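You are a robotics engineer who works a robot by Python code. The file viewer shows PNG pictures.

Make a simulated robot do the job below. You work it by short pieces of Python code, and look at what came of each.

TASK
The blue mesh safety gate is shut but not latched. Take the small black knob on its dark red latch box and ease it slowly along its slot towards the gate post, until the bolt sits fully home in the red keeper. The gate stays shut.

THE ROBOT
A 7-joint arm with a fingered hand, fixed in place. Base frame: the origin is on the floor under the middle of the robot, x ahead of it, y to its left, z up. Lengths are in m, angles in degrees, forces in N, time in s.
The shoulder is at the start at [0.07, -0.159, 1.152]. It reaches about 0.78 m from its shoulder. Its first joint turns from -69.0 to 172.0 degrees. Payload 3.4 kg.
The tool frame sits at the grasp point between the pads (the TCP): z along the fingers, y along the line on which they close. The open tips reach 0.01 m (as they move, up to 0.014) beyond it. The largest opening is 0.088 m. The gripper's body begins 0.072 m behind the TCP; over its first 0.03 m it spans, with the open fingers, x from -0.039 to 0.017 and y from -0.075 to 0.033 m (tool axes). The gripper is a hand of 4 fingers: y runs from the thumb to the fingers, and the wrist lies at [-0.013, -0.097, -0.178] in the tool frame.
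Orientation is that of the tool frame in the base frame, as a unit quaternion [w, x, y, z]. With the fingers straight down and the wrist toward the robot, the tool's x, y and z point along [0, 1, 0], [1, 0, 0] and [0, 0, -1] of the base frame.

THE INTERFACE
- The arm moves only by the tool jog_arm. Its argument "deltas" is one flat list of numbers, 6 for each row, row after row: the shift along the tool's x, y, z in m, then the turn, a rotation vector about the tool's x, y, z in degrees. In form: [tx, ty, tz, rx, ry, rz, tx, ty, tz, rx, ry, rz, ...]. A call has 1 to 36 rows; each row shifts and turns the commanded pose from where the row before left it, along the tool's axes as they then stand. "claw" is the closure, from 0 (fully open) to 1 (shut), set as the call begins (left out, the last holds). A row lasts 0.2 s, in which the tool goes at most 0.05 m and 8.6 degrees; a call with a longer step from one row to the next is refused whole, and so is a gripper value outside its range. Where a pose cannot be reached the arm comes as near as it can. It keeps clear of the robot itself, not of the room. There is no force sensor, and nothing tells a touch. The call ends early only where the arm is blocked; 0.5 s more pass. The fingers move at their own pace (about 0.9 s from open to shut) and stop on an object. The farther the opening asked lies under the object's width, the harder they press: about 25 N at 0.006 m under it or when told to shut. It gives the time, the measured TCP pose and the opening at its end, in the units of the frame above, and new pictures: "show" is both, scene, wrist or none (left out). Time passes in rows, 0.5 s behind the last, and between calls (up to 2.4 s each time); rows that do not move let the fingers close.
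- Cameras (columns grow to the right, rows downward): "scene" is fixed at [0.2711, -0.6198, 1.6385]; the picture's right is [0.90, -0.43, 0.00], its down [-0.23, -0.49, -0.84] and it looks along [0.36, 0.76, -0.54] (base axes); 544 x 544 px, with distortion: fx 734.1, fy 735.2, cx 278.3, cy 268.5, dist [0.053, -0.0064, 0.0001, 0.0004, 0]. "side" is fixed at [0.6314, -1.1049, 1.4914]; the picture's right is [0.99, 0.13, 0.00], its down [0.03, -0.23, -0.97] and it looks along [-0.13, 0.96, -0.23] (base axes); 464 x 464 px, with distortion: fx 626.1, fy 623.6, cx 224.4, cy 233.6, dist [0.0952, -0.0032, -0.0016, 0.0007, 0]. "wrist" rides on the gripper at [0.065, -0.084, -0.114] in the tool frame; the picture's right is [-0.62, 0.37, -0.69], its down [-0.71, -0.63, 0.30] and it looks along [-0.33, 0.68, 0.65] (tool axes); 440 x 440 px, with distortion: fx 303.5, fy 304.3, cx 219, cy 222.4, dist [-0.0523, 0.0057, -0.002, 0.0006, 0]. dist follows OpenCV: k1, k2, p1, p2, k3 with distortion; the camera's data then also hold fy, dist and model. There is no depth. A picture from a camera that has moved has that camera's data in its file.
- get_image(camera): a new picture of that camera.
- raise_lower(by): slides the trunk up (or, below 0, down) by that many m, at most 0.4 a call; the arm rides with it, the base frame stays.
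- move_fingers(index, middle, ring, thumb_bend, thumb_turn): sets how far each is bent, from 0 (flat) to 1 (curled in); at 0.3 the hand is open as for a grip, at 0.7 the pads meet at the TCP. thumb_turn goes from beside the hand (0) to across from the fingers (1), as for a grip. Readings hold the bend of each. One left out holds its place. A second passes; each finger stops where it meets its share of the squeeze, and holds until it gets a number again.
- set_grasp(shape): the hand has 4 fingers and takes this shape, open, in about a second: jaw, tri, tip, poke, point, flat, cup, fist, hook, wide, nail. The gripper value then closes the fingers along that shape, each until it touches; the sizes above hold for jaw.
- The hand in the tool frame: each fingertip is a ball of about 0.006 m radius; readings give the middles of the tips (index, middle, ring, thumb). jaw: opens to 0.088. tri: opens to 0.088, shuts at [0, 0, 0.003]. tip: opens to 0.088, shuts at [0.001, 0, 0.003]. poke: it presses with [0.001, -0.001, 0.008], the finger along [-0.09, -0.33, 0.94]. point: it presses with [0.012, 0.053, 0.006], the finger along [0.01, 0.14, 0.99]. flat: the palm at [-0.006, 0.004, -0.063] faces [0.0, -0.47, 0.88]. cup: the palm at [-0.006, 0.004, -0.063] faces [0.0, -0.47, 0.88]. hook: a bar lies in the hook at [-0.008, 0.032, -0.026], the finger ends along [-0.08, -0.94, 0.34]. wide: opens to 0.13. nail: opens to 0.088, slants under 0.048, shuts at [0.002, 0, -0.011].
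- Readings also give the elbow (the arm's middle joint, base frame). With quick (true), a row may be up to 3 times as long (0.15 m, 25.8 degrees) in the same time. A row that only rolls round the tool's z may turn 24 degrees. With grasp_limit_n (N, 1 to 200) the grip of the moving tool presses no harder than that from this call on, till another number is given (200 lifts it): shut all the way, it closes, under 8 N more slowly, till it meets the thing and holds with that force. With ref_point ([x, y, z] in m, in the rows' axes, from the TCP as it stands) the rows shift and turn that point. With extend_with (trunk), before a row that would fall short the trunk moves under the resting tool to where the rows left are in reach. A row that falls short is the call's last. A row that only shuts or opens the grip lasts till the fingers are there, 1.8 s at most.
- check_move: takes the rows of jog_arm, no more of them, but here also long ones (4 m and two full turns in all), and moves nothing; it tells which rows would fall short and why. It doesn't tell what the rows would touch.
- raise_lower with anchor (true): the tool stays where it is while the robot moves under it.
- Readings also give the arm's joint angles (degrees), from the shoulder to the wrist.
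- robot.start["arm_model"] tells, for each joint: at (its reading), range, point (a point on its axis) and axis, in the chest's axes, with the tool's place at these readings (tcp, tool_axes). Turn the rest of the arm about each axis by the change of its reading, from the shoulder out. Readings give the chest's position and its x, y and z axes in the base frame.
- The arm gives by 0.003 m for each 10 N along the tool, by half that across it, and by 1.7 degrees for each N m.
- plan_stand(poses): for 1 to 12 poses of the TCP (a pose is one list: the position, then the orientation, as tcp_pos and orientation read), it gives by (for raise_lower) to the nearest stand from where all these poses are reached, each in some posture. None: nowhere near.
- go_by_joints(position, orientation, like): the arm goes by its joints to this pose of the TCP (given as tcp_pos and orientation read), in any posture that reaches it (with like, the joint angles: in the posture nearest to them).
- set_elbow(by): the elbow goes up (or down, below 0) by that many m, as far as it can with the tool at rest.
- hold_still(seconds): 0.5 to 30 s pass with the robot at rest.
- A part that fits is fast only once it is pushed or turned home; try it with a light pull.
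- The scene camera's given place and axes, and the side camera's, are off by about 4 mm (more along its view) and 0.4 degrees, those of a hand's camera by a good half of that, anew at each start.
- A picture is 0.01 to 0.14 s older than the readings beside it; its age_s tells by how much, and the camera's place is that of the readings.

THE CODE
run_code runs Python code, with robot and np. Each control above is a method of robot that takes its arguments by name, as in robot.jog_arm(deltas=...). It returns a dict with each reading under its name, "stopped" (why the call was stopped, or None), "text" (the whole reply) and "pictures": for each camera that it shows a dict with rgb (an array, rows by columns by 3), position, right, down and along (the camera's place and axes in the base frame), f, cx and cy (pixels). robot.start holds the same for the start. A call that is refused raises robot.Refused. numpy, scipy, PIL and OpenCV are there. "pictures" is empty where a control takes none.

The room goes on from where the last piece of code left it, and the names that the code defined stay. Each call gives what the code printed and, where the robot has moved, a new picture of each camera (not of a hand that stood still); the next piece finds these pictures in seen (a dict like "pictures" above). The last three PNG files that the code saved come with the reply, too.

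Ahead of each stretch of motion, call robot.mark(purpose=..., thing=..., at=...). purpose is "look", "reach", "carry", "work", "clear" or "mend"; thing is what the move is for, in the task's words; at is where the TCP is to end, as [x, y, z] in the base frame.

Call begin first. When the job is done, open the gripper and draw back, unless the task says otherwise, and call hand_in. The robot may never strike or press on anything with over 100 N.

Request:
begin()

```text
The code runs in /workdir/runs/start0.
clock: 0.0
tcp_pos: [0.4544, -0.0541, 1.3271]
orientation: [0.0, 0.707, 0.707, 0.0]
opening: 0.0876
shape: jaw
bend: [0.3, 0.3, 0.3, 0.3, 0.97]
fingertips: [[0.004, 0.049, 0.0026], [-0.0099, 0.0498, 0.0033], [-0.0231, 0.0499, 0.0007], [0.0003, -0.0497, 0.0008]]
joint angles: [169.6, 20.9, 46.3, 83.9, -46.5, -74.6, 41.0]
elbow: [0.1383, -0.2402, 1.4103]
trunk travel left (down, up): [-0.775, 0.065]
chest position: [0.0009, -0.0007, 1.1516]
chest axes: [[1.0, 0.0004, -0.0002], [-0.0004, 1.0, 0.0009], [0.0002, -0.0009, 1.0]]
at 0 s; pictures: scene, wrist, side
```

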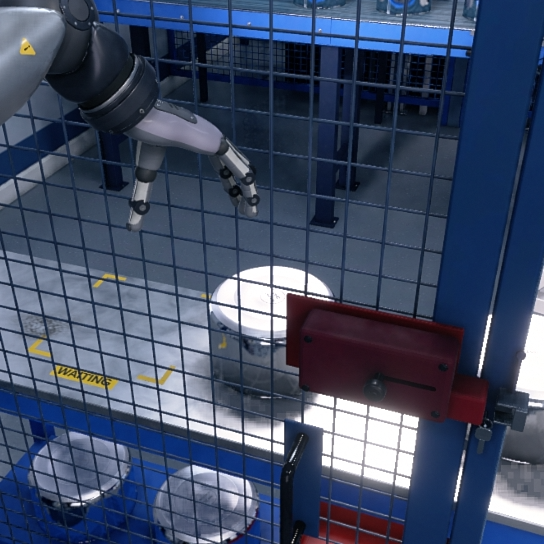

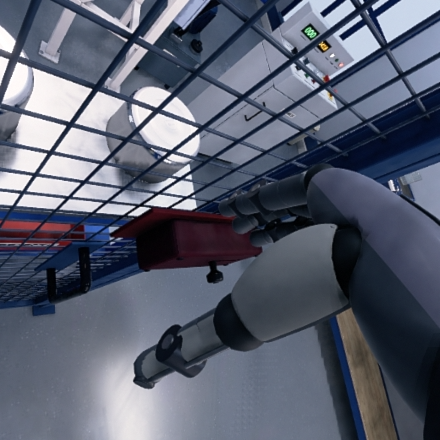

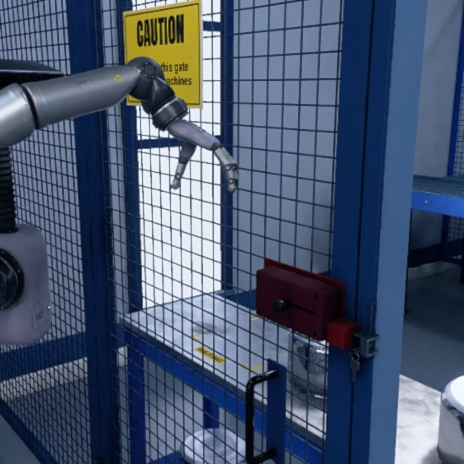

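```python
from PIL import Image
import cv2
print(robot.start.keys())
for k,v in robot.start.items():
    if k!='pictures': print(k,v)
P=robot.start['pictures']
for k,v in P.items():
    print(k,{a:b for a,b in v.items() if a!='rgb'})
def crop(p,box,s,name,gam=1.0):
    a=p['rgb'] if isinstance(p,dict) else p
    a=(255*(np.asarray(a)/255.)**gam).astype(np.uint8)
    im=Image.fromarray(a).crop(box); im=im.resize((im.width*s,im.height*s),Image.BICUBIC); im.save(name)
crop(P['scene'],(274,280,544,480),4,'a.png',0.6)
crop(P['side'],(240,245,400,405),6,'b.png',0.6)
crop(P['wrist'],(100,180,300,310),5,'c.png',0.6)
```

```text
dict_keys(['stopped', 'text', 'clock', 'tcp_pos', 'orientation', 'opening', 'shape', 'bend', 'fingertips', 'joint angles', 'elbow', 'trunk travel left (down, up)', 'chest position', 'chest axes', 'pictures', 'arm_model'])
stopped None
text clock: 0.0
tcp_pos: [0.4544, -0.0541, 1.3271]
orientation: [0.0, 0.707, 0.707, 0.0]
opening: 0.0876
shape: jaw
bend: [0.3, 0.3, 0.3, 0.3, 0.97]
fingertips: [[0.004, 0.049, 0.0026], [-0.0099, 0.0498, 0.0033], [-0.0231, 0.0499, 0.0007], [0.0003, -0.0497, 0.0008]]
joint angles: [169.6, 20.9, 46.3, 83.9, -46.5, -74.6, 41.0]
elbow: [0.1383, -0.2402, 1.4103]
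trunk travel left (down, up): [-0.775, 0.065]
chest position: [0.0009, -0.0007, 1.1516]
chest axes: [[1.0, 0.0004, -0.0002], [-0.0004, 1.0, 0.0009], [0.0002, -0.0009, 1.0]]
clock 0.0
tcp_pos [0.4544, -0.0541, 1.3271]
orientation [0.0, 0.707, 0.707, 0.0]
opening 0.0876
shape jaw
bend [0.3, 0.3, 0.3, 0.3, 0.97]
fingertips [[0.004, 0.049, 0.0026], [-0.0099, 0.0498, 0.0033], [-0.0231, 0.0499, 0.0007], [0.0003, -0.0497, 0.0008]]
joint angles [169.6, 20.9, 46.3, 83.9, -46.5, -74.6, 41.0]
elbow [0.1383, -0.2402, 1.4103]
trunk travel left (down, up) [-0.775, 0.065]
chest position [0.0009, -0.0007, 1.1516]
chest axes [[1.0, 0.0004, -0.0002], [-0.0004, 1.0, 0.0009], [0.0002, -0.0009, 1.0]]
arm_model {'at': [169.6, 20.94, 46.25, 83.89, -46.48, -74.58, 41.0], 'range': [[-66.0, 170.0], [-23.0, 147.0], [-147.0, 147.0], [2.0, 144.0], [-164.0, 164.0], [-115.0, 115.0], [-172.0, 172.0]], 'point': [[0.0697, -0.0911, 0.0004], [0.0697, -0.1578, 0.0004], [0.0839, -0.1877, 0.0775], [0.1376, -0.2382, 0.2612], [0.2094, -0.1912, 0.308], [0.3566, -0.0654, 0.3529], [0.3898, -0.0654, 0.309]], 'axis': [[0.0, -1.0, 0.0009], [0.9836, -0.0002, -0.1803], [0.1684, -0.3565, 0.919], [-0.666, 0.6461, 0.3727], [0.7405, 0.633, 0.2258], [0.524, -0.7541, 0.396], [0.6026, -0.0003, -0.798]], 'slides': [False, False, False, False, False, False, False], 'tcp': [0.4537, -0.0529, 0.1751], 'tool_axes': [[-0.0005, 1.0, -0.0008], [1.0, 0.0005, 0.001], [0.001, -0.0008, -1.0]]}
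scene {'position': array([ 0.2711, -0.6198,  1.6385]), 'right': array([ 0.9038, -0.428 ,  0.    ]), 'down': array([-0.231 , -0.4878, -0.8418]), 'along': array([ 0.3603,  0.7608, -0.5397]), 'f': 734.1, 'cx': 278.3, 'cy': 268.5, 'fy': 735.2, 'dist': array([ 0.053 , -0.0064,  0.0001,  0.0004,  0.    ]), 'model': 'radial', 'age_s': 0.029}
wrist {'position': array([0.3712, 0.0109, 1.4398]), 'right': array([ 0.3704, -0.62  ,  0.6917]), 'down': array([-0.6294, -0.7151, -0.3041]), 'along': array([ 0.6832, -0.3227, -0.6551]), 'f': 303.5, 'cx': 219.0, 'cy': 222.4, 'fy': 304.3, 'dist': array([-0.0523,  0.0057, -0.002 ,  0.0006,  0.    ]), 'model': 'radial', 'age_s': 0.026}
side {'position': array([ 0.6314, -1.1049,  1.4914]), 'right': array([0.9912, 0.1323, 0.    ]), 'down': array([ 0.0303, -0.2273, -0.9734]), 'along': array([-0.1288,  0.9648, -0.2293]), 'f': 626.1, 'cx': 224.4, 'cy': 233.6, 'fy': 623.6, 'dist': array([ 0.0952, -0.0032, -0.0016,  0.0007,  0.    ]), 'model': 'radial', 'age_s': 0.037}
at 0 s; pictures: a.png, b.png, c.png
```

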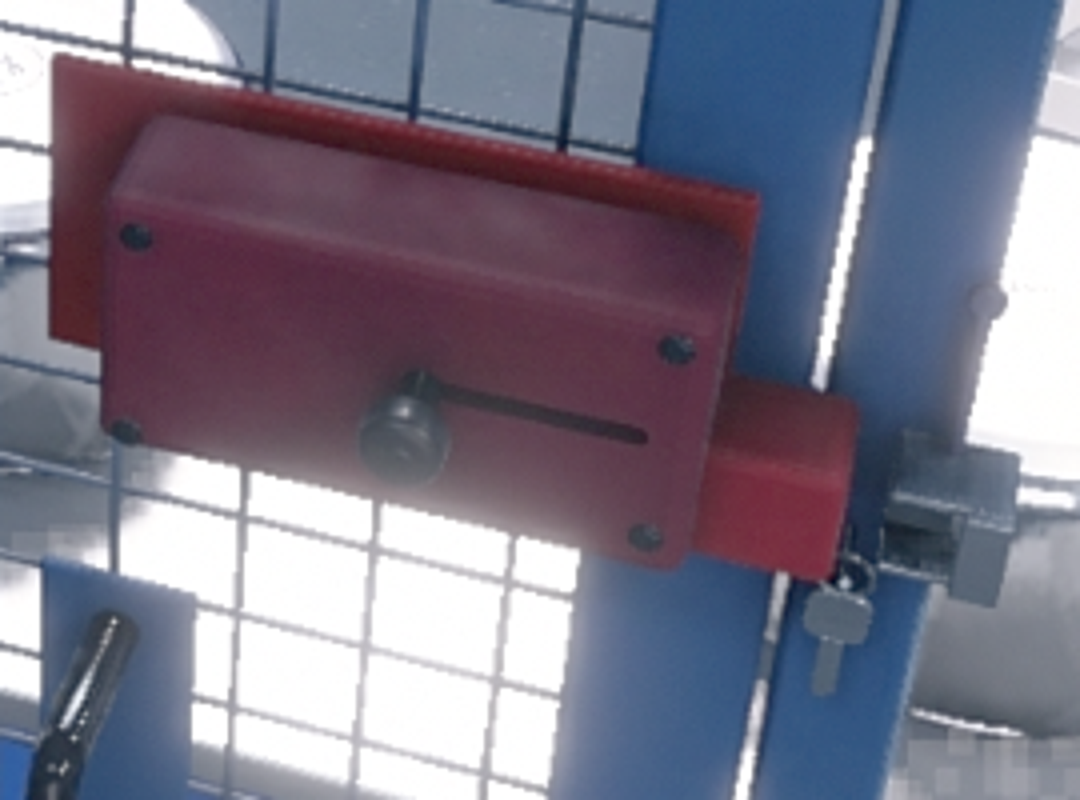

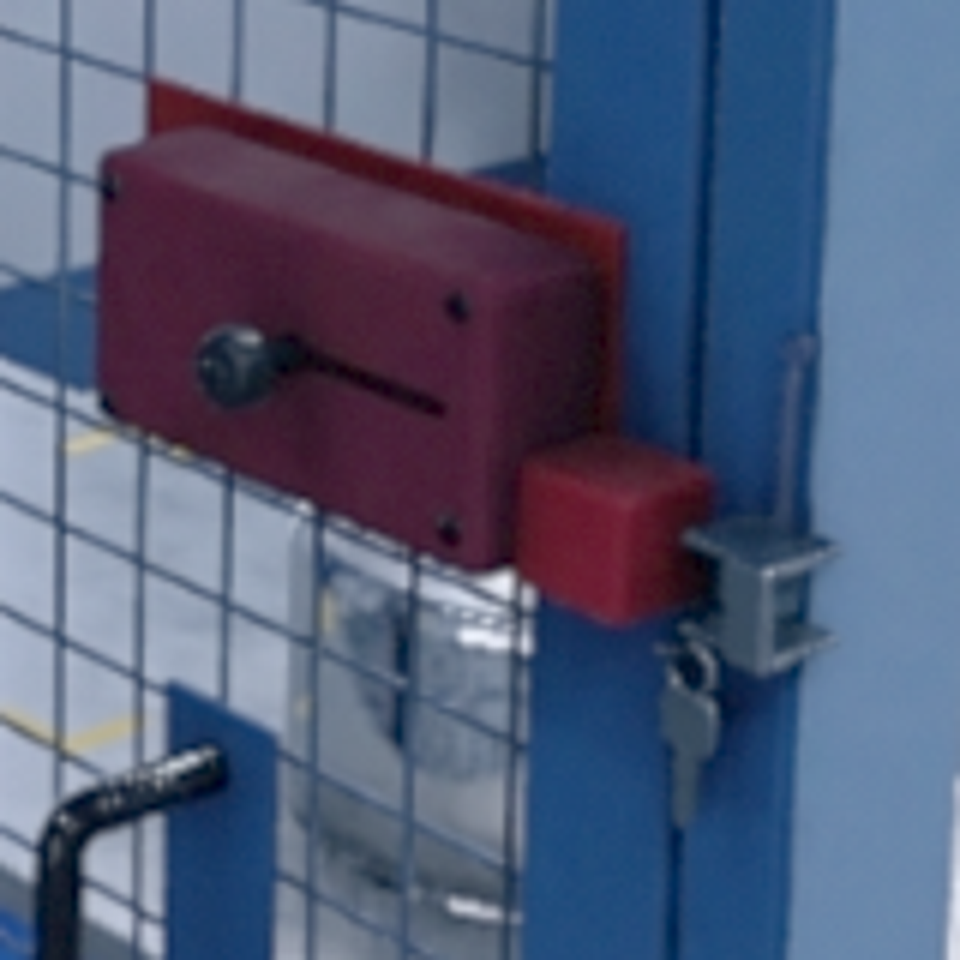

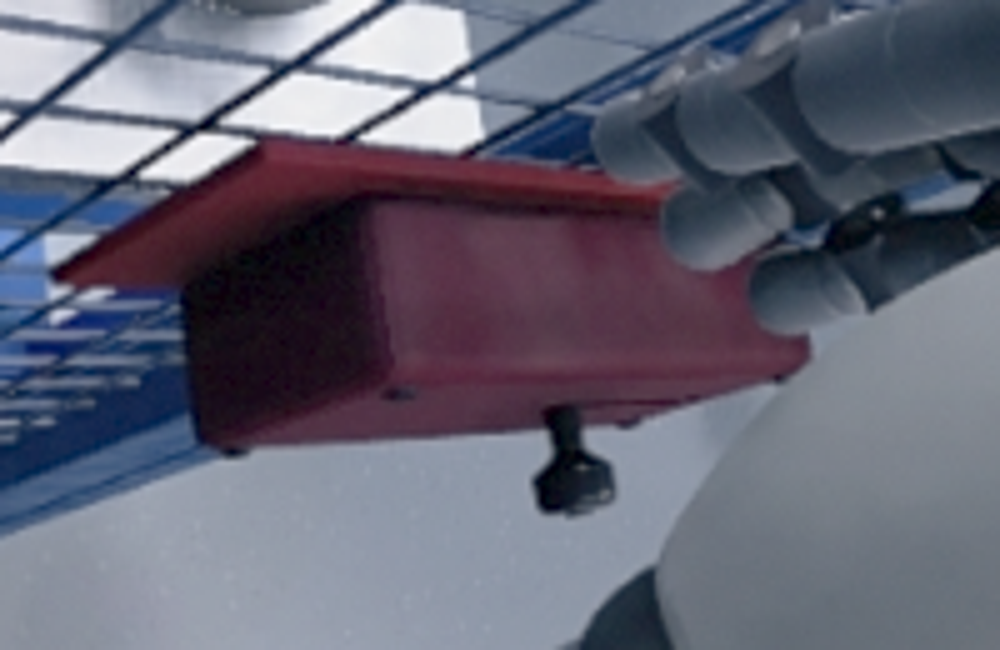

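```python
from scipy.spatial.transform import Rotation as Rot
from scipy.optimize import least_squares
np.set_printoptions(precision=4,suppress=True)
def K(p): return np.array([[p['f'],0,p['cx']],[0,p.get('fy',p['f']),p['cy']],[0,0,1.]])
def Rc(p): return np.array([p['right'],p['down'],p['along']])
def ray(p,uv):
    n=cv2.undistortPoints(np.array([[uv]],float),K(p),np.array(p['dist'],float))[0,0]
    d=Rc(p).T@np.array([n[0],n[1],1]); return np.array(p['position']),d/np.linalg.norm(d)
def proj(p,X):
    X=np.atleast_2d(X); Y=(X-np.array(p['position']))@Rc(p).T
    return cv2.projectPoints(Y.astype(float),np.zeros(3),np.zeros(3),K(p),np.array(p['dist'],float))[0][:,0]
def tri(obs):
    A=np.zeros((3,3));b=np.zeros(3)
    for p,uv in obs:
        o,d=ray(p,uv);M=np.eye(3)-np.outer(d,d);A+=M;b+=M@o
    X=np.linalg.solve(A,b)
    return X,[np.round(proj(p,X)[0]-uv,1) for p,uv in obs]
def un(box,s,xy): return np.array(box[:2])+(np.array(xy)+.5)/s-.5
sc=lambda x,y:(P['scene'],un((274,280),4,(x,y)))
sd=lambda x,y:(P['side'],un((240,245),6,(x,y)))
wr=lambda x,y:(P['wrist'],un((100,180),5,(x,y)))
pts={
'TL':[sc(136,236),sd(110,184),wr(399,394)],
'TR':[sc(677,349),sd(456,304),wr(783,376)],
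'BL':[sc(124,432),sd(107,402),wr(232,451)],
'BR':[sc(646,537),sd(447,529),wr(628,423)],
'knob':[sc(404,438),sd(237,366),wr(574,484)],
'stem':[sc(420,385),sd(290,352),wr(562,410)],
'slotend':[sc(648,437),sd(445,410)],
'plateTL':[sc(54,54),sd(150,78),wr(262,141)],
'plateTR':[sc(759,194),sd(626,224)],
}
X={}
for k,o in pts.items():
    X[k],e=tri(o); print(k,X[k],e, tri(o[:2])[0])
```

```text
TL [ 0.5535 -0.098   1.1796] [array([ 2.1, -4.5]), array([-0.2,  1.2]), array([-1.6,  2.8])] [ 0.5517 -0.1004  1.1798]
TR [ 0.6495 -0.1929  1.1811] [array([ 1.2, -5.2]), array([0.5, 1.2]), array([-1.3,  2.8])] [ 0.6467 -0.1968  1.1819]
BL [ 0.5528 -0.0964  1.1136] [array([ 2.4, -4.9]), array([-0.5,  1.5]), array([-1.4,  2.6])] [ 0.5509 -0.0989  1.1142]
BR [ 0.649  -0.1926  1.1201] [array([ 1.1, -5.1]), array([0.5, 1.3]), array([-1. ,  2.6])] [ 0.6461 -0.1968  1.1215]
knob [ 0.5931 -0.1656  1.1517] [array([ 1.8, -4.8]), array([0.1, 1.3]), array([-1.3,  2.6])] [ 0.5909 -0.1685  1.1523]
stem [ 0.6067 -0.1513  1.1519] [array([ 1.9, -4.2]), array([0.2, 0.8]), array([-1.5,  2.6])] [ 0.6046 -0.1535  1.152 ]
slotend [ 0.6448 -0.1936  1.1523] [array([ 1.4, -2.7]), array([-1.3,  1.4])] [ 0.6448 -0.1936  1.1523]
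plateTL [ 0.5606 -0.0362  1.1947] [array([ 2.3, -4.1]), array([0.1, 0.6]), array([-2.5,  3.6])] [ 0.5587 -0.0378  1.1941]
plateTR [ 0.6892 -0.1698  1.196 ] [array([ 1.5, -2.8]), array([-1.3,  1.5])] [ 0.6892 -0.1698  1.196 ]
at 0 s; pictures: none, as the robot has not moved
```

```python
def Rq(q): return Rot.from_quat([q[1],q[2],q[3],q[0]])
def pose(r): return np.array(r['tcp_pos']),Rq(r['orientation']).as_matrix()
p0,R0=pose(robot.start)
tips=np.array(robot.start['fingertips'])@R0.T+p0
from PIL import ImageDraw
def over(p,box,s,name,Xs,gam=0.7,rad=None):
    a=(255*(np.asarray(p['rgb'])/255.)**gam).astype(np.uint8)
    im=Image.fromarray(a).crop(box); im=im.resize((im.width*s,im.height*s),Image.BICUBIC)
    d=ImageDraw.Draw(im)
    for Xp in Xs:
        u=(proj(p,Xp)[0]-box[:2]+.5)*s-.5
        r=3 if rad is None else rad*p['f']/((Xp-p['position'])@p['along'])*s
        d.ellipse([u[0]-r,u[1]-r,u[0]+r,u[1]+r],outline=(255,255,0))
    im.save(name)
over(P['scene'],(110,150,280,250),6,'a.png',tips,rad=0.006)
over(P['side'],(155,140,255,210),10,'b.png',tips,rad=0.006)
over(P['wrist'],(110,180,300,400),5,'c.png',tips,rad=0.006)
s=np.array([0.7071,-0.7071,0]);a=np.array([0.7071,0.7071,0]);up=np.array([0,0,1.])
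Rg=np.column_stack([up,s,a])
knob=np.array([0.592,-0.167,1.152])
def rows_from(p,R,poses):
    out=[]
    for q,Q in poses:
        out+=list(R.T@(q-p))+list(Rot.from_matrix(R.T@Q).as_rotvec(degrees=True)); p,R=q,Q
    return [float(x) for x in out]
pre=knob-0.08*a
print(robot.check_move(deltas=rows_from(p0,R0,[(pre,Rg),(knob,Rg),(knob+0.06*s,Rg),(knob+0.06*s-0.1*a,Rg)]))['text'])
```

```text
would fall short: row 1, 2, 3, 4 (row 1: joint 1, 5 at its end (1 is at the shoulder); short by 0.013 m and 5.0 degrees; another posture of the arm reaches the last pose; with extend_with the robot looks for a place from which the rows are in reach)
fingertips at the last pose, as now bent (base frame): [[0.6, -0.313, 1.157], [0.601, -0.313, 1.143], [0.599, -0.315, 1.129], [0.529, -0.244, 1.152]]
at 0 s; pictures: scene, wrist, side, a.png, b.png, c.png
```

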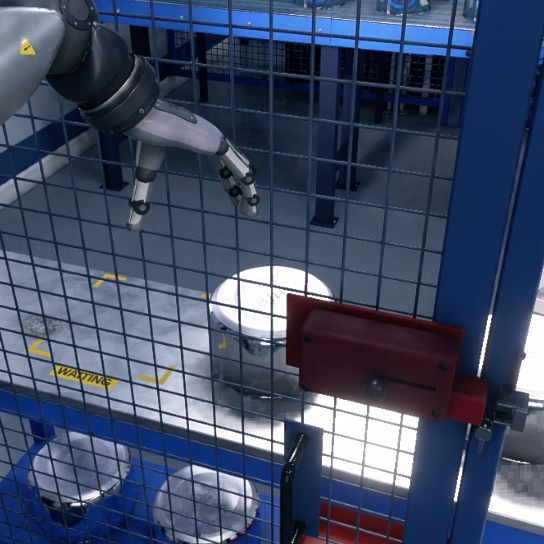

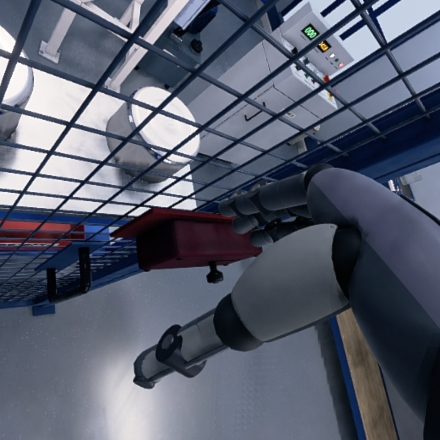

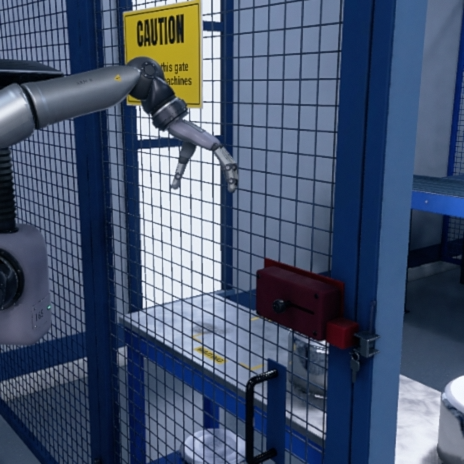

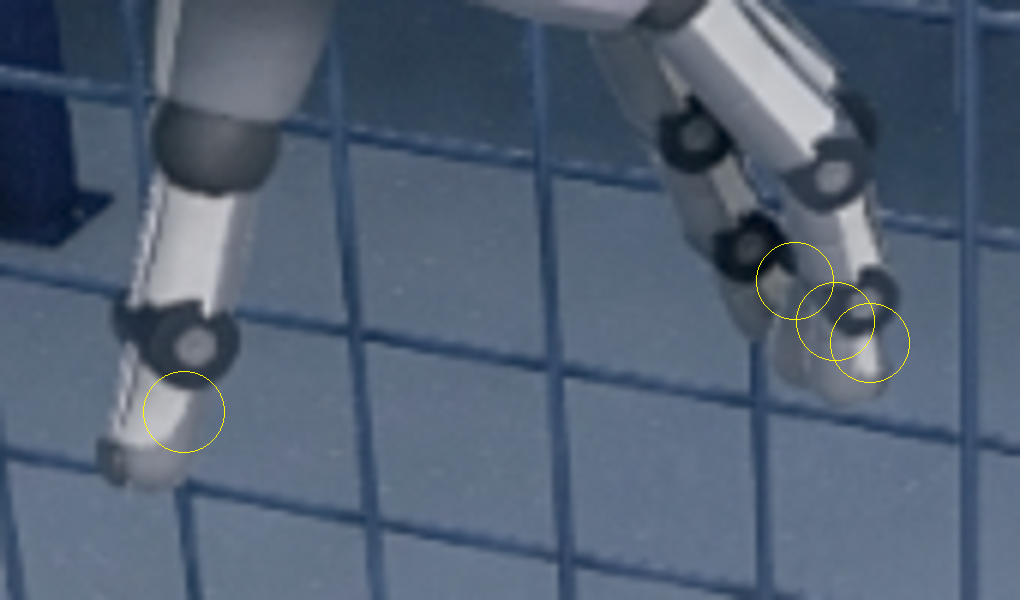

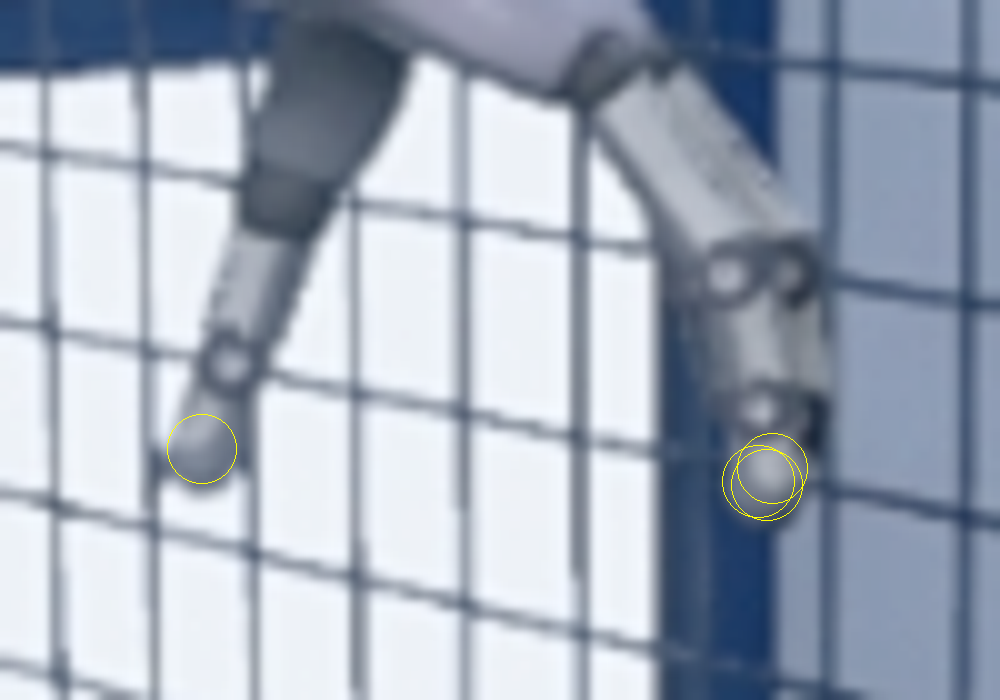

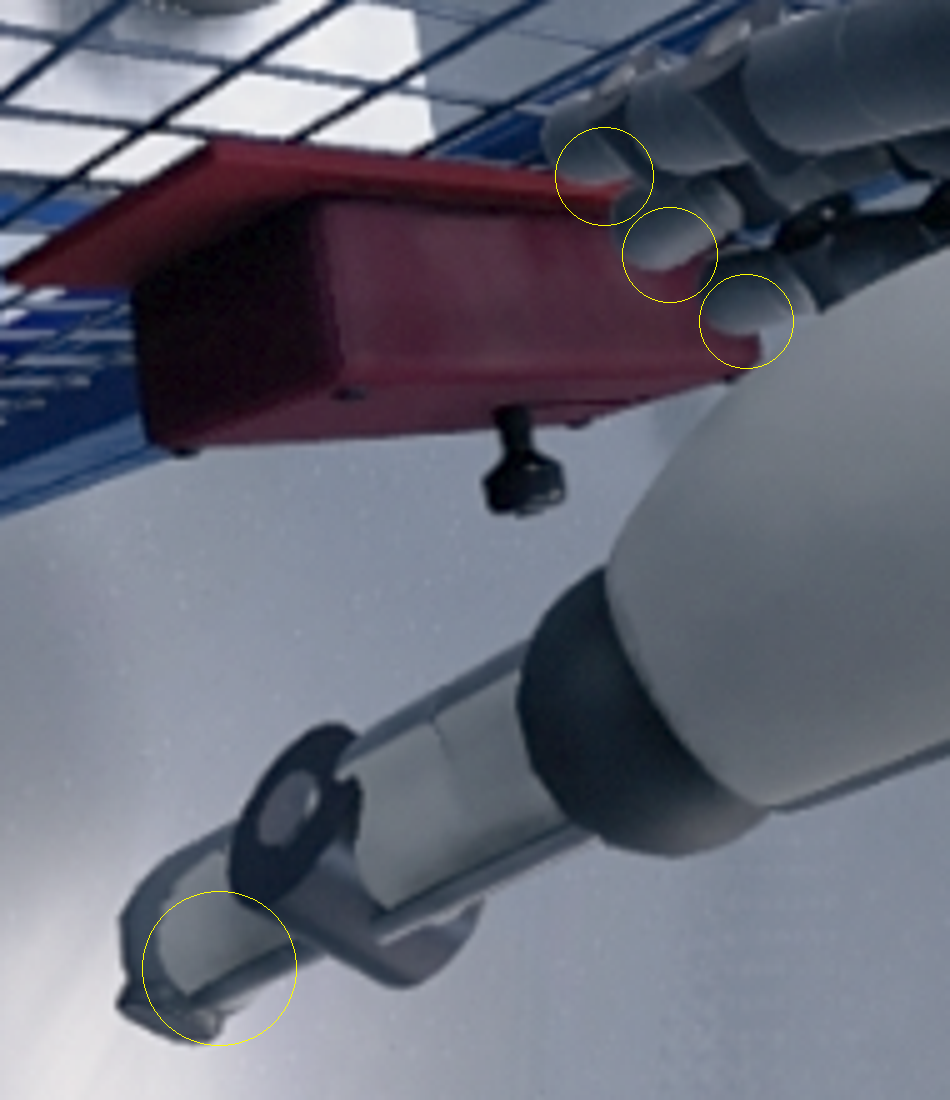

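```python
AM=robot.start['arm_model']
q0=np.array(AM['at']);lim=np.array(AM['range'])
chp=np.array(robot.start['chest position']);chR=np.array(robot.start['chest axes']).T
def fk(q,dz=0):
    Rm=np.eye(3);t=np.zeros(3);ptsj=[]
    for i in range(7):
        pt=np.array(AM['point'][i]);ax=np.array(AM['axis'][i]);ax=ax/np.linalg.norm(ax)
        ptsj.append(Rm@pt+t)
        Ri=Rot.from_rotvec(ax*np.radians(q[i]-q0[i])).as_matrix()
        t=Rm@(pt-Ri@pt)+t;Rm=Rm@Ri
    p=Rm@np.array(AM['tcp'])+t;R=Rm@np.array(AM['tool_axes']).T
    return chR@p+chp+[0,0,dz],chR@R,np.array(ptsj)@chR.T+chp+[0,0,dz]
def ik(p,R,qi,dz=0,w=1e-4):
    def f(q):
        pp,RR,_=fk(q,dz)
        return np.r_[(pp-p)*10,Rot.from_matrix(R.T@RR).as_rotvec(),w*(q-qi)]
    r=least_squares(f,np.clip(qi,lim[:,0]+.1,lim[:,1]-.1),bounds=(lim[:,0],lim[:,1]))
    return r.x,np.linalg.norm(r.fun[:6])
rng=np.random.default_rng(0)
sols=[]
for i in range(40):
    q,e=ik(knob,Rg,rng.uniform(lim[:,0],lim[:,1]),w=1e-5)
    if e<5e-3: sols.append(q)
for q in sorted(sols,key=lambda q:q[0]): print(np.round(q),fk(q)[2][3])
def mkR(pitch=0,roll=0,yaw=0):
    return Rot.from_rotvec(up*np.radians(yaw)).as_matrix()@Rot.from_rotvec(s*np.radians(-pitch)).as_matrix()@Rg@Rot.from_rotvec([0,0,np.radians(roll)]).as_matrix()
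print(mkR(20),mkR(0,20))
for pitch,roll in [(0,0),(15,0),(30,0),(45,0),(0,-20),(0,-45),(0,20),(0,45),(15,-15),(15,15)]:
    R=mkR(pitch,roll);pre=knob-0.08*R[:,2]
    print(pitch,roll,robot.check_move(deltas=rows_from(p0,R0,[(pre,R),(knob,R),(knob+0.06*s,R),(knob+0.06*s-0.1*R[:,2],R)]))['text'].split('\n')[0])
```

```text
[ -66.  109. -119.  120.   -8.   40.   15.] [ 0.1797 -0.4156  1.1853]
[ -66.  109. -120.  120.   -8.   40.   15.] [ 0.1797 -0.4155  1.1857]
[ -43.  117. -147.  120.  -14.   42.   32.] [ 0.1848 -0.4004  1.2389]
[ -43.  117. -147.  120.  -14.   42.   32.] [ 0.1848 -0.4004  1.2389]
[ 39.  63. 147. 120.   8.  40. -29.] [ 0.1778 -0.4004  1.0566]
[ 39.  63. 147. 120.   8.  40. -29.] [ 0.1778 -0.4004  1.0566]
[ 39.  63. 147. 120.   8.  40. -29.] [ 0.1778 -0.4004  1.0566]
[ 46.  67. 137. 120.   6.  39. -21.] [ 0.177  -0.4085  1.0793]
[ 53.  70. 129. 120.   3.  39. -15.] [ 0.1768 -0.4127  1.0956]
[ 61.  71. 120. 120.   2.  39. -10.] [ 0.1768 -0.4154  1.1097]
[ 87.  73.  91. 120.  -3.  39.   2.] [ 0.1776 -0.4185  1.147 ]
[ 90.  73.  88. 120.  -4.  39.   3.] [ 0.1777 -0.4185  1.1506]
[ 95.  73.  82. 120.  -5.  39.   5.] [ 0.178  -0.4183  1.1569]
[100.  73.  76. 120.  -5.  39.   8.] [ 0.1784 -0.4179  1.1642]
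[113.  72.  62. 120.  -8.  40.  14.] [ 0.1796 -0.4158  1.1837]
[116.  71.  59. 120.  -8.  40.  16.] [ 0.1799 -0.415   1.1882]
[120.  70.  54. 120.  -9.  40.  18.] [ 0.1804 -0.4136  1.1957]
[122.  69.  51. 120. -10.  40.  20.] [ 0.1808 -0.4126  1.2004]
[130.  67.  42. 120. -12.  41.  25.] [ 0.1824 -0.4081  1.2173]
[137.  63.  32. 120. -14.  42.  33.] [ 0.185  -0.3996  1.2405]
[139.  62.  31. 120. -15.  43.  34.] [ 0.1856 -0.3974  1.2455]
[141. -22. -27. 120. -16.  72. 129.] [ 0.2558 -0.067   1.3428]
[ 141.   59.   27.  120.  164.  -43. -142.] [ 0.1871 -0.3919  1.2569]
[ 141.   59.   27.  120.  164.  -43. -142.] [ 0.1871 -0.3919  1.2569]
[142.  58.  26. 120. -16.  43.  39.] [ 0.1876 -0.3901  1.2603]
[147.  51.  18. 120. -19.  46.  49.] [ 0.1925 -0.3715  1.2892]
[152.  36.   6. 120. -22.  51.  68.] [ 0.2048 -0.3196  1.3393]
[[ 0.2418  0.7071  0.6645]
 [ 0.2418 -0.7071  0.6645]
 [ 0.9397  0.     -0.342 ]] [[ 0.2418  0.6645  0.7071]
 [-0.2418 -0.6645  0.7071]
 [ 0.9397 -0.342   0.    ]]
0 0 would fall short: row 1, 2, 3, 4 (row 1: joint 1, 5 at its end (1 is at the shoulder); short by 0.013 m and 5.0 degrees; another posture of the arm reaches the last pose; with extend_with the robot looks for a place from which the rows are in reach)
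15 0 every row is in reach
30 0 every row is in reach
45 0 every row is in reach
0 -20 would fall short: row 1, 2, 3, 4 (row 1: joint 5 at its end (1 is at the shoulder); short by 0.045 m and 16.0 degrees; another posture of the arm reaches the last pose; with extend_with the robot looks for a place from which the rows are in reach)
0 -45 would fall short: row 1, 2, 3, 4 (row 1: joint 1, 5 at its end (1 is at the shoulder); short by 0.063 m and 22.0 degrees; another posture of the arm reaches the last pose; with extend_with the robot looks for a place from which the rows are in reach)
0 20 every row is in reach
0 45 every row is in reach
15 -15 every row is in reach
15 15 every row is in reach
at 0 s; pictures: scene, wrist, side
```

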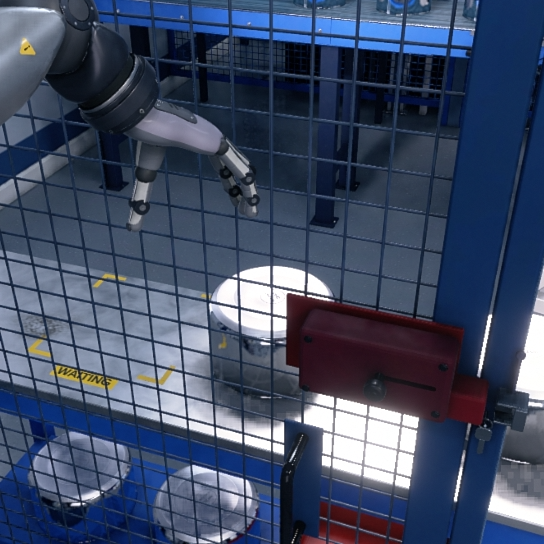

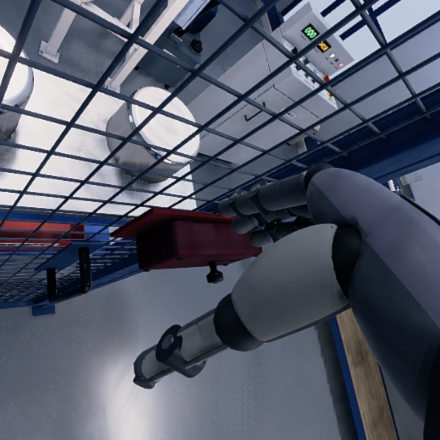

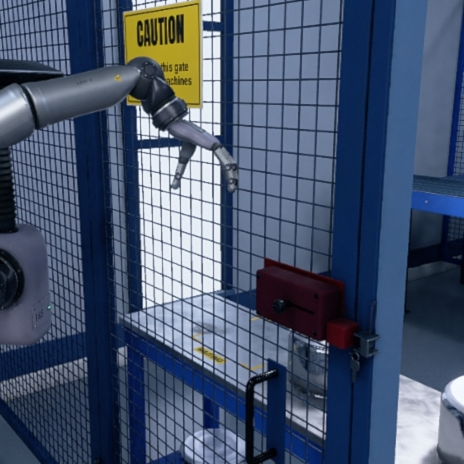

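```python
# bundle adjustment with camera priors
def adj(p,d):
    q=dict(p);R=Rot.from_rotvec(d[3:6]).as_matrix()
    q['position']=np.array(p['position'])+d[:3]@Rc(p)
    M=R@Rc(p)
    U,_,Vt=np.linalg.svd(M);M=U@Vt
    q['right'],q['down'],q['along']=M
    return q
def cam_of(p):
    return 0 if p['f']>700 else (1 if p['f']>600 else 2)
known=[(tips[3],P['scene'],un((110,150),6,(152,452))),(tips[2],P['scene'],un((110,150),6,(848,368))),
 (tips[3],P['side'],un((155,140),10,(200,457))),(tips[2],P['side'],un((155,140),10,(765,490))),
 (tips[0],P['wrist'],un((110,180),5,(587,142))),(tips[1],P['wrist'],un((110,180),5,(655,225))),(tips[2],P['wrist'],un((110,180),5,(742,292))),(tips[3],P['wrist'],un((110,180),5,(195,945)))]
def BA(pts,known,X0):
    names=list(pts)
    def f(v):
        D=v[:18].reshape(3,6);Xs=v[18:].reshape(-1,3);r=[]
        for i,sg in enumerate([1,1,.6]):
            r+=list(D[i,:3]/(np.array([.003,.003,.005])*sg))+list(D[i,3:]/(np.radians(.35)*sg))
        for n,x in zip(names,Xs):
            for p,uv in pts[n]: r+=list((proj(adj(p,D[cam_of(p)]),x)[0]-uv)/.6)
        for x,p,uv in known: r+=list((proj(adj(p,D[cam_of(p)]),x)[0]-uv)/(2.5 if cam_of(p)==2 else 1.2))
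        return np.array(r)
    r=least_squares(f,np.r_[np.zeros(18),np.concatenate([X0[n] for n in names])],x_scale=1e-3)
    return r.x[:18].reshape(3,6),dict(zip(names,r.x[18:].reshape(-1,3))),r
D,XB,r=BA(pts,known,X)
print(D,r.cost)
for k,v in XB.items(): print(k,v,'s,a',round(v@s,4),round(v@a,4))
d=(XB['TR']+XB['BR']-XB['TL']-XB['BL'])/2;print(d,np.degrees(np.arctan2(d[1],d[0])))
hand=np.array(robot.start['fingertips']+[[0.065,-0.084,-0.114],[0,0.062,-0.03]])
for back in (0.07,0.10):
  pre=XB['knob']-back*a
  for like in ([130,67,42,120,-12,41,25],[145,55,25,120,-18,45,45]):
    q1,e=ik(pre,Rg,np.array(like,float));print(back,np.round(q1),e)
    for t in np.linspace(0,1,11):
        p,R,J=fk(q0+(q1-q0)*t);H=hand@R.T+p
        print(round(t,1),p,'max a',round((H@a).max(),3),'minz',round(H[:,2].min(),3),J[3])
```

```text
[[ 0.0009 -0.0016  0.0051 -0.0057 -0.0039 -0.0009]
 [ 0.0004  0.0001 -0.002  -0.0012  0.0004 -0.0003]
 [ 0.0012  0.0027  0.0018  0.0037 -0.0008 -0.    ]] 7.697743523443857
TL [ 0.5538 -0.1001  1.183 ] s,a 0.4623 0.3208
TR [ 0.6492 -0.1945  1.184 ] s,a 0.5966 0.3215
BL [ 0.553  -0.0984  1.1176] s,a 0.4606 0.3214
BR [ 0.6488 -0.1941  1.1236] s,a 0.596 0.3215
knob [ 0.5931 -0.167   1.1551] s,a 0.5375 0.3013
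stem [ 0.6066 -0.1529  1.1556] s,a 0.537 0.3208
slotend [ 0.647  -0.1918  1.1549] s,a 0.5931 0.3219
plateTL [ 0.561  -0.0389  1.1985] s,a 0.4242 0.3692
plateTR [ 0.6911 -0.1684  1.1986] s,a 0.6078 0.3696
[ 0.0956 -0.095   0.0035] -44.8309194316167
0.07 [134.  88.  43. 128.  -5.  32.   5.] 5.722244499847039e-05
0.0 [ 0.4547 -0.0536  1.3266] max a 0.327 minz 1.323 [ 0.1386 -0.2391  1.4126]
0.1 [ 0.4711 -0.0448  1.3022] max a 0.347 minz 1.297 [ 0.152  -0.27    1.3968]
0.2 [ 0.4836 -0.0371  1.2842] max a 0.36 minz 1.277 [ 0.1626 -0.2995  1.3771]
0.3 [ 0.4942 -0.0335  1.2722] max a 0.37 minz 1.265 [ 0.1699 -0.327   1.354 ]
0.4 [ 0.5046 -0.0364  1.2645] max a 0.374 minz 1.255 [ 0.1735 -0.3521  1.328 ]
0.5 [ 0.5158 -0.0476  1.2586] max a 0.371 minz 1.246 [ 0.1729 -0.3746  1.3   ]
0.6 [ 0.5275 -0.0677  1.2511] max a 0.36 minz 1.237 [ 0.168  -0.3941  1.2707]
0.7 [ 0.5385 -0.0965  1.239 ] max a 0.341 minz 1.226 [ 0.1586 -0.4103  1.2409]
0.8 [ 0.5466 -0.1326  1.2197] max a 0.314 minz 1.208 [ 0.145  -0.423   1.2115]
0.9 [ 0.5493 -0.1736  1.1918] max a 0.278 minz 1.175 [ 0.1273 -0.4321  1.1833]
1.0 [ 0.5436 -0.2165  1.1551] max a 0.235 minz 1.132 [ 0.1059 -0.4374  1.157 ]
0.07 [170.  75.   1. 128. -18.  34.  30.] 0.0004394024441224266
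0.0 [ 0.4547 -0.0536  1.3266] max a 0.327 minz 1.323 [ 0.1386 -0.2391  1.4126]
0.1 [ 0.4762 -0.0644  1.3118] max a 0.332 minz 1.309 [ 0.1383 -0.2653  1.403 ]
0.2 [ 0.4947 -0.075   1.2977] max a 0.336 minz 1.292 [ 0.1374 -0.2906  1.391 ]
0.3 [ 0.5105 -0.0862  1.2845] max a 0.338 minz 1.277 [ 0.1359 -0.3146  1.3765]
0.4 [ 0.5238 -0.0988  1.2721] max a 0.337 minz 1.262 [ 0.1339 -0.3371  1.3597]
0.5 [ 0.5348 -0.1135  1.2595] max a 0.331 minz 1.248 [ 0.1313 -0.3578  1.3407]
0.6 [ 0.5435 -0.1309  1.2459] max a 0.32 minz 1.234 [ 0.1283 -0.3766  1.3198]
0.7 [ 0.5493 -0.1508  1.2297] max a 0.305 minz 1.219 [ 0.1248 -0.3932  1.297 ]
0.8 [ 0.5518 -0.1726  1.2098] max a 0.285 minz 1.196 [ 0.1209 -0.4074  1.2728]
0.9 [ 0.5502 -0.1951  1.185 ] max a 0.261 minz 1.167 [ 0.1166 -0.419   1.2472]
1.0 [ 0.5436 -0.2165  1.1551] max a 0.235 minz 1.132 [ 0.112  -0.428   1.2207]
0.1 [126.  97.  54. 131.   1.  27.  -5.] 0.00010264940453485533
0.0 [ 0.4547 -0.0536  1.3266] max a 0.327 minz 1.323 [ 0.1386 -0.2391  1.4126]
0.1 [ 0.4674 -0.0423  1.2996] max a 0.348 minz 1.294 [ 0.1547 -0.2736  1.3943]
0.2 [ 0.4759 -0.0329  1.2812] max a 0.36 minz 1.273 [ 0.1669 -0.3062  1.3709]
0.3 [ 0.4829 -0.0289  1.2705] max a 0.366 minz 1.262 [ 0.1744 -0.3362  1.3435]
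0.4 [ 0.4908 -0.0329  1.2652] max a 0.368 minz 1.255 [ 0.1767 -0.3632  1.3129]
0.5 [ 0.5004 -0.0467  1.2617] max a 0.362 minz 1.248 [ 0.1732 -0.3866  1.2804]
0.6 [ 0.5115 -0.0708  1.2559] max a 0.348 minz 1.241 [ 0.1638 -0.4061  1.2473]
0.7 [ 0.5222 -0.1044  1.2443] max a 0.326 minz 1.23 [ 0.1485 -0.4213  1.2147]
0.8 [ 0.5298 -0.1455  1.224 ] max a 0.294 minz 1.212 [ 0.1278 -0.432   1.1839]
0.9 [ 0.5309 -0.1911  1.1942] max a 0.254 minz 1.177 [ 0.1021 -0.4379  1.156 ]
1.0 [ 0.5224 -0.2377  1.1551] max a 0.205 minz 1.132 [ 0.0724 -0.439   1.1321]
0.1 [134.  98.  47. 131.   3.  27.  -8.] 0.00017533069919739634
0.0 [ 0.4547 -0.0536  1.3266] max a 0.327 minz 1.323 [ 0.1386 -0.2391  1.4126]
0.1 [ 0.4672 -0.0461  1.3023] max a 0.344 minz 1.297 [ 0.1516 -0.2742  1.395 ]
0.2 [ 0.476  -0.0399  1.2857] max a 0.355 minz 1.278 [ 0.1613 -0.3073  1.3726]
0.3 [ 0.4836 -0.0383  1.2759] max a 0.36 minz 1.269 [ 0.167  -0.3377  1.346 ]
0.4 [ 0.4918 -0.0439  1.2709] max a 0.36 minz 1.26 [ 0.1681 -0.3648  1.3162]
0.5 [ 0.5015 -0.0584  1.2672] max a 0.353 minz 1.253 [ 0.1643 -0.3884  1.2841]
0.6 [ 0.5123 -0.0823  1.2609] max a 0.339 minz 1.245 [ 0.1554 -0.4077  1.2507]
0.7 [ 0.5225 -0.1148  1.2485] max a 0.317 minz 1.234 [ 0.1414 -0.4227  1.2172]
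0.8 [ 0.5295 -0.1537  1.2273] max a 0.287 minz 1.216 [ 0.1226 -0.4329  1.1846]
0.9 [ 0.5305 -0.1959  1.196 ] max a 0.249 minz 1.18 [ 0.0994 -0.4382  1.154 ]
1.0 [ 0.5224 -0.2377  1.1551] max a 0.205 minz 1.132 [ 0.0724 -0.4385  1.1263]
at 0 s; pictures: none, as the robot has not moved
```

```python
knob=XB['knob'].copy()
pre=knob-0.07*a
def path_joint(like,n=20,R=Rg,pre=pre,bulge=0.0):
    q1,e=ik(pre,R,np.array(like,float),w=1e-3)
    pe,Re,_=fk(q1);ps,Rs,_=fk(q0)
    out=[]
    for u in np.linspace(0,1,n+1)[1:]:
        t=0.5*u+0.5*(3*u*u-2*u**3)
        p,Q,_=fk(q0+(q1-q0)*t)
        p=p+(1-t)*(p0-ps)+t*(pre-pe)-bulge*np.sin(np.pi*t)*a
        Q=Rot.from_rotvec(t*Rot.from_matrix(R@Re.T).as_rotvec()).as_matrix()@Rot.from_matrix(Q).as_matrix()
        out.append((p,Q))
    return q1,out
for like in ([165,77,8,128,-17,34,28],[155,82,20,128,-13,33,20],[145,85,30,128,-9,33,12],[130,88,45,128,-5,32,5]):
  for bulge in (0,0.02):
    q1,ps=path_joint(like,bulge=bulge)
    rows=rows_from(p0,R0,ps+[(knob,Rg),(knob+0.06*s,Rg),(knob+0.06*s-0.1*a,Rg)])
    r=robot.check_move(deltas=rows)
    rr=np.array(rows).reshape(-1,6)[:20]
    print(np.round(q1),bulge,'maxa',round(max(((hand@Q.T+p)@a).max() for p,Q in ps),3),np.linalg.norm(rr[:,:3],axis=1).max().round(3),np.linalg.norm(rr[:,3:],axis=1).max().round(1),r['text'].split('\n')[0])
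print({k:v for k,v in r.items() if k!='pictures'})
```

```text
[170.  77.   3. 128. -16.  34.  26.] 0 maxa 0.337 0.017 6.8 would fall short: row 19, 20, 21, 23 (row 19: joint 3, 5 at its end (1 is at the shoulder); short by 0.016 m and 4.0 degrees; another posture of the arm reaches the last pose; with extend_with the robot looks for a place from which the rows are in reach)
[170.  77.   3. 128. -16.  34.  26.] 0.02 maxa 0.327 0.016 6.8 would fall short: row 18, 19, 20, 21, 23 (row 18: joint 5 at its end (1 is at the shoulder); short by 0.013 m and 4.0 degrees; another posture of the arm reaches the last pose; with extend_with the robot looks for a place from which the rows are in reach)
[159.  86.  18. 128.  -8.  32.  11.] 0 maxa 0.347 0.02 7.1 every row is in reach
[159.  86.  18. 128.  -8.  32.  11.] 0.02 maxa 0.33 0.019 7.1 every row is in reach
[147.  87.  30. 128.  -6.  32.   7.] 0 maxa 0.36 0.022 7.2 every row is in reach
[147.  87.  30. 128.  -6.  32.   7.] 0.02 maxa 0.342 0.021 7.2 would fall short: row 23 (row 23: joint 1 at its end (1 is at the shoulder); short by 0.011 m and 0.0 degrees; another posture of the arm reaches the last pose; with extend_with the robot looks for a place from which the rows are in reach)
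[131.  88.  46. 128.  -5.  32.   5.] 0 maxa 0.376 0.025 7.4 every row is in reach
[131.  88.  46. 128.  -5.  32.   5.] 0.02 maxa 0.357 0.024 7.4 every row is in reach
{'stopped': None, 'text': 'every row is in reach\nfingertips at the last pose, as now bent (base frame): [[0.601, -0.313, 1.16], [0.602, -0.313, 1.146], [0.6, -0.315, 1.132], [0.53, -0.244, 1.155]]', 'every row is in reach': '', 'fingertips at the last pose, as now bent (base frame)': [[0.601, -0.313, 1.16], [0.602, -0.313, 1.146], [0.6, -0.315, 1.132], [0.53, -0.244, 1.155]]}
at 0 s; pictures: scene, wrist, side
```

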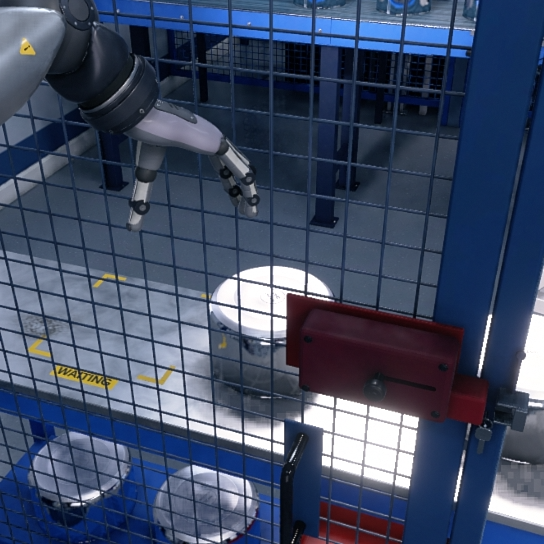

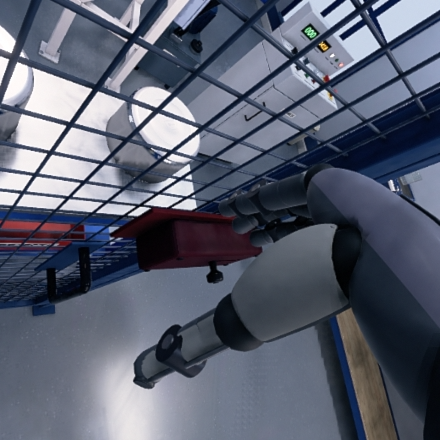

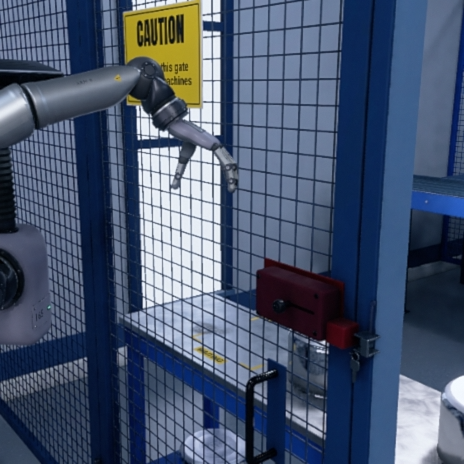

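```python
q1,ps=path_joint([155,82,20,128,-13,33,20],bulge=0.02)
rows=rows_from(p0,R0,ps)
robot.mark(purpose="reach",thing="small black knob on the latch box",at=[float(x) for x in knob])
r1=robot.jog_arm(deltas=rows,claw=0.4,show="both")
print(r1['text'])
```

```text
clock: 5.5
tcp_pos: [0.5436, -0.2174, 1.1537]
orientation: [-0.27, 0.651, 0.271, 0.655]
opening: 0.0529
shape: jaw
bend: [0.46, 0.46, 0.46, 0.46, 0.99]
fingertips: [[0.0052, 0.0334, 0.0041], [-0.0096, 0.0317, 0.0032], [-0.0232, 0.0333, 0.0], [-0.0008, -0.0334, 0.003]]
joint angles: [167.3, 77.4, 5.0, 128.4, -16.8, 34.6, 25.4]
elbow: [0.1144, -0.4306, 1.2061]
joints allow a turn about the tool's z of: [190.0, -290.0]
trunk travel left (down, up): [-0.775, 0.065]
chest position: [0.0001, -0.0017, 1.153]
chest axes: [[1.0, 0.0, -0.0002], [0.0, 1.0, 0.0017], [0.0002, -0.0017, 1.0]]
at 5 s; pictures: scene, wrist, side
```

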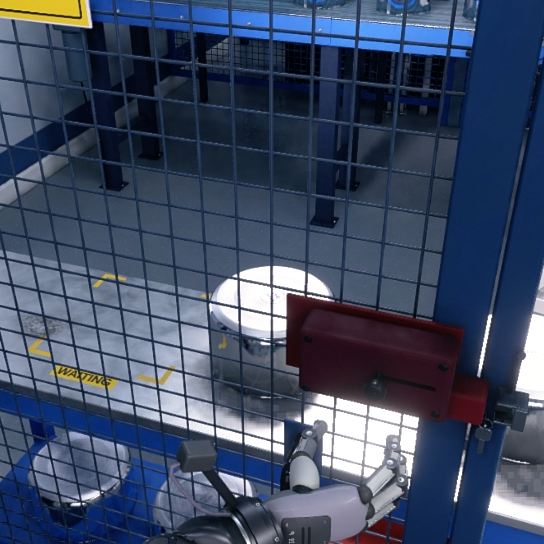

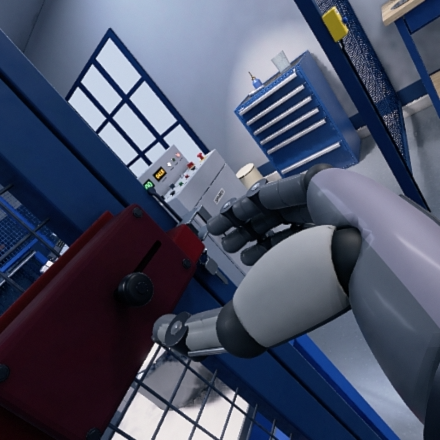

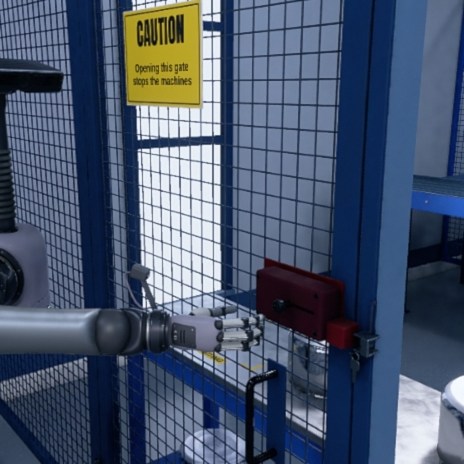

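```python
P1=dict(seen)
p1,R1=pose(r1);tips1=np.array(r1['fingertips'])@R1.T+p1
A={k:adj(v,D[cam_of(v)]) for k,v in P1.items()}
over(A['wrist'],(0,190,250,440),4,'a.png',list(XB.values())+list(tips1),gam=0.5)
over(A['scene'],(280,350,460,490),6,'b.png',tips1,rad=0.006)
over(A['side'],(200,280,320,370),9,'c.png',tips1,rad=0.006)
```

```text
at 5 s; pictures: a.png, b.png, c.png
```

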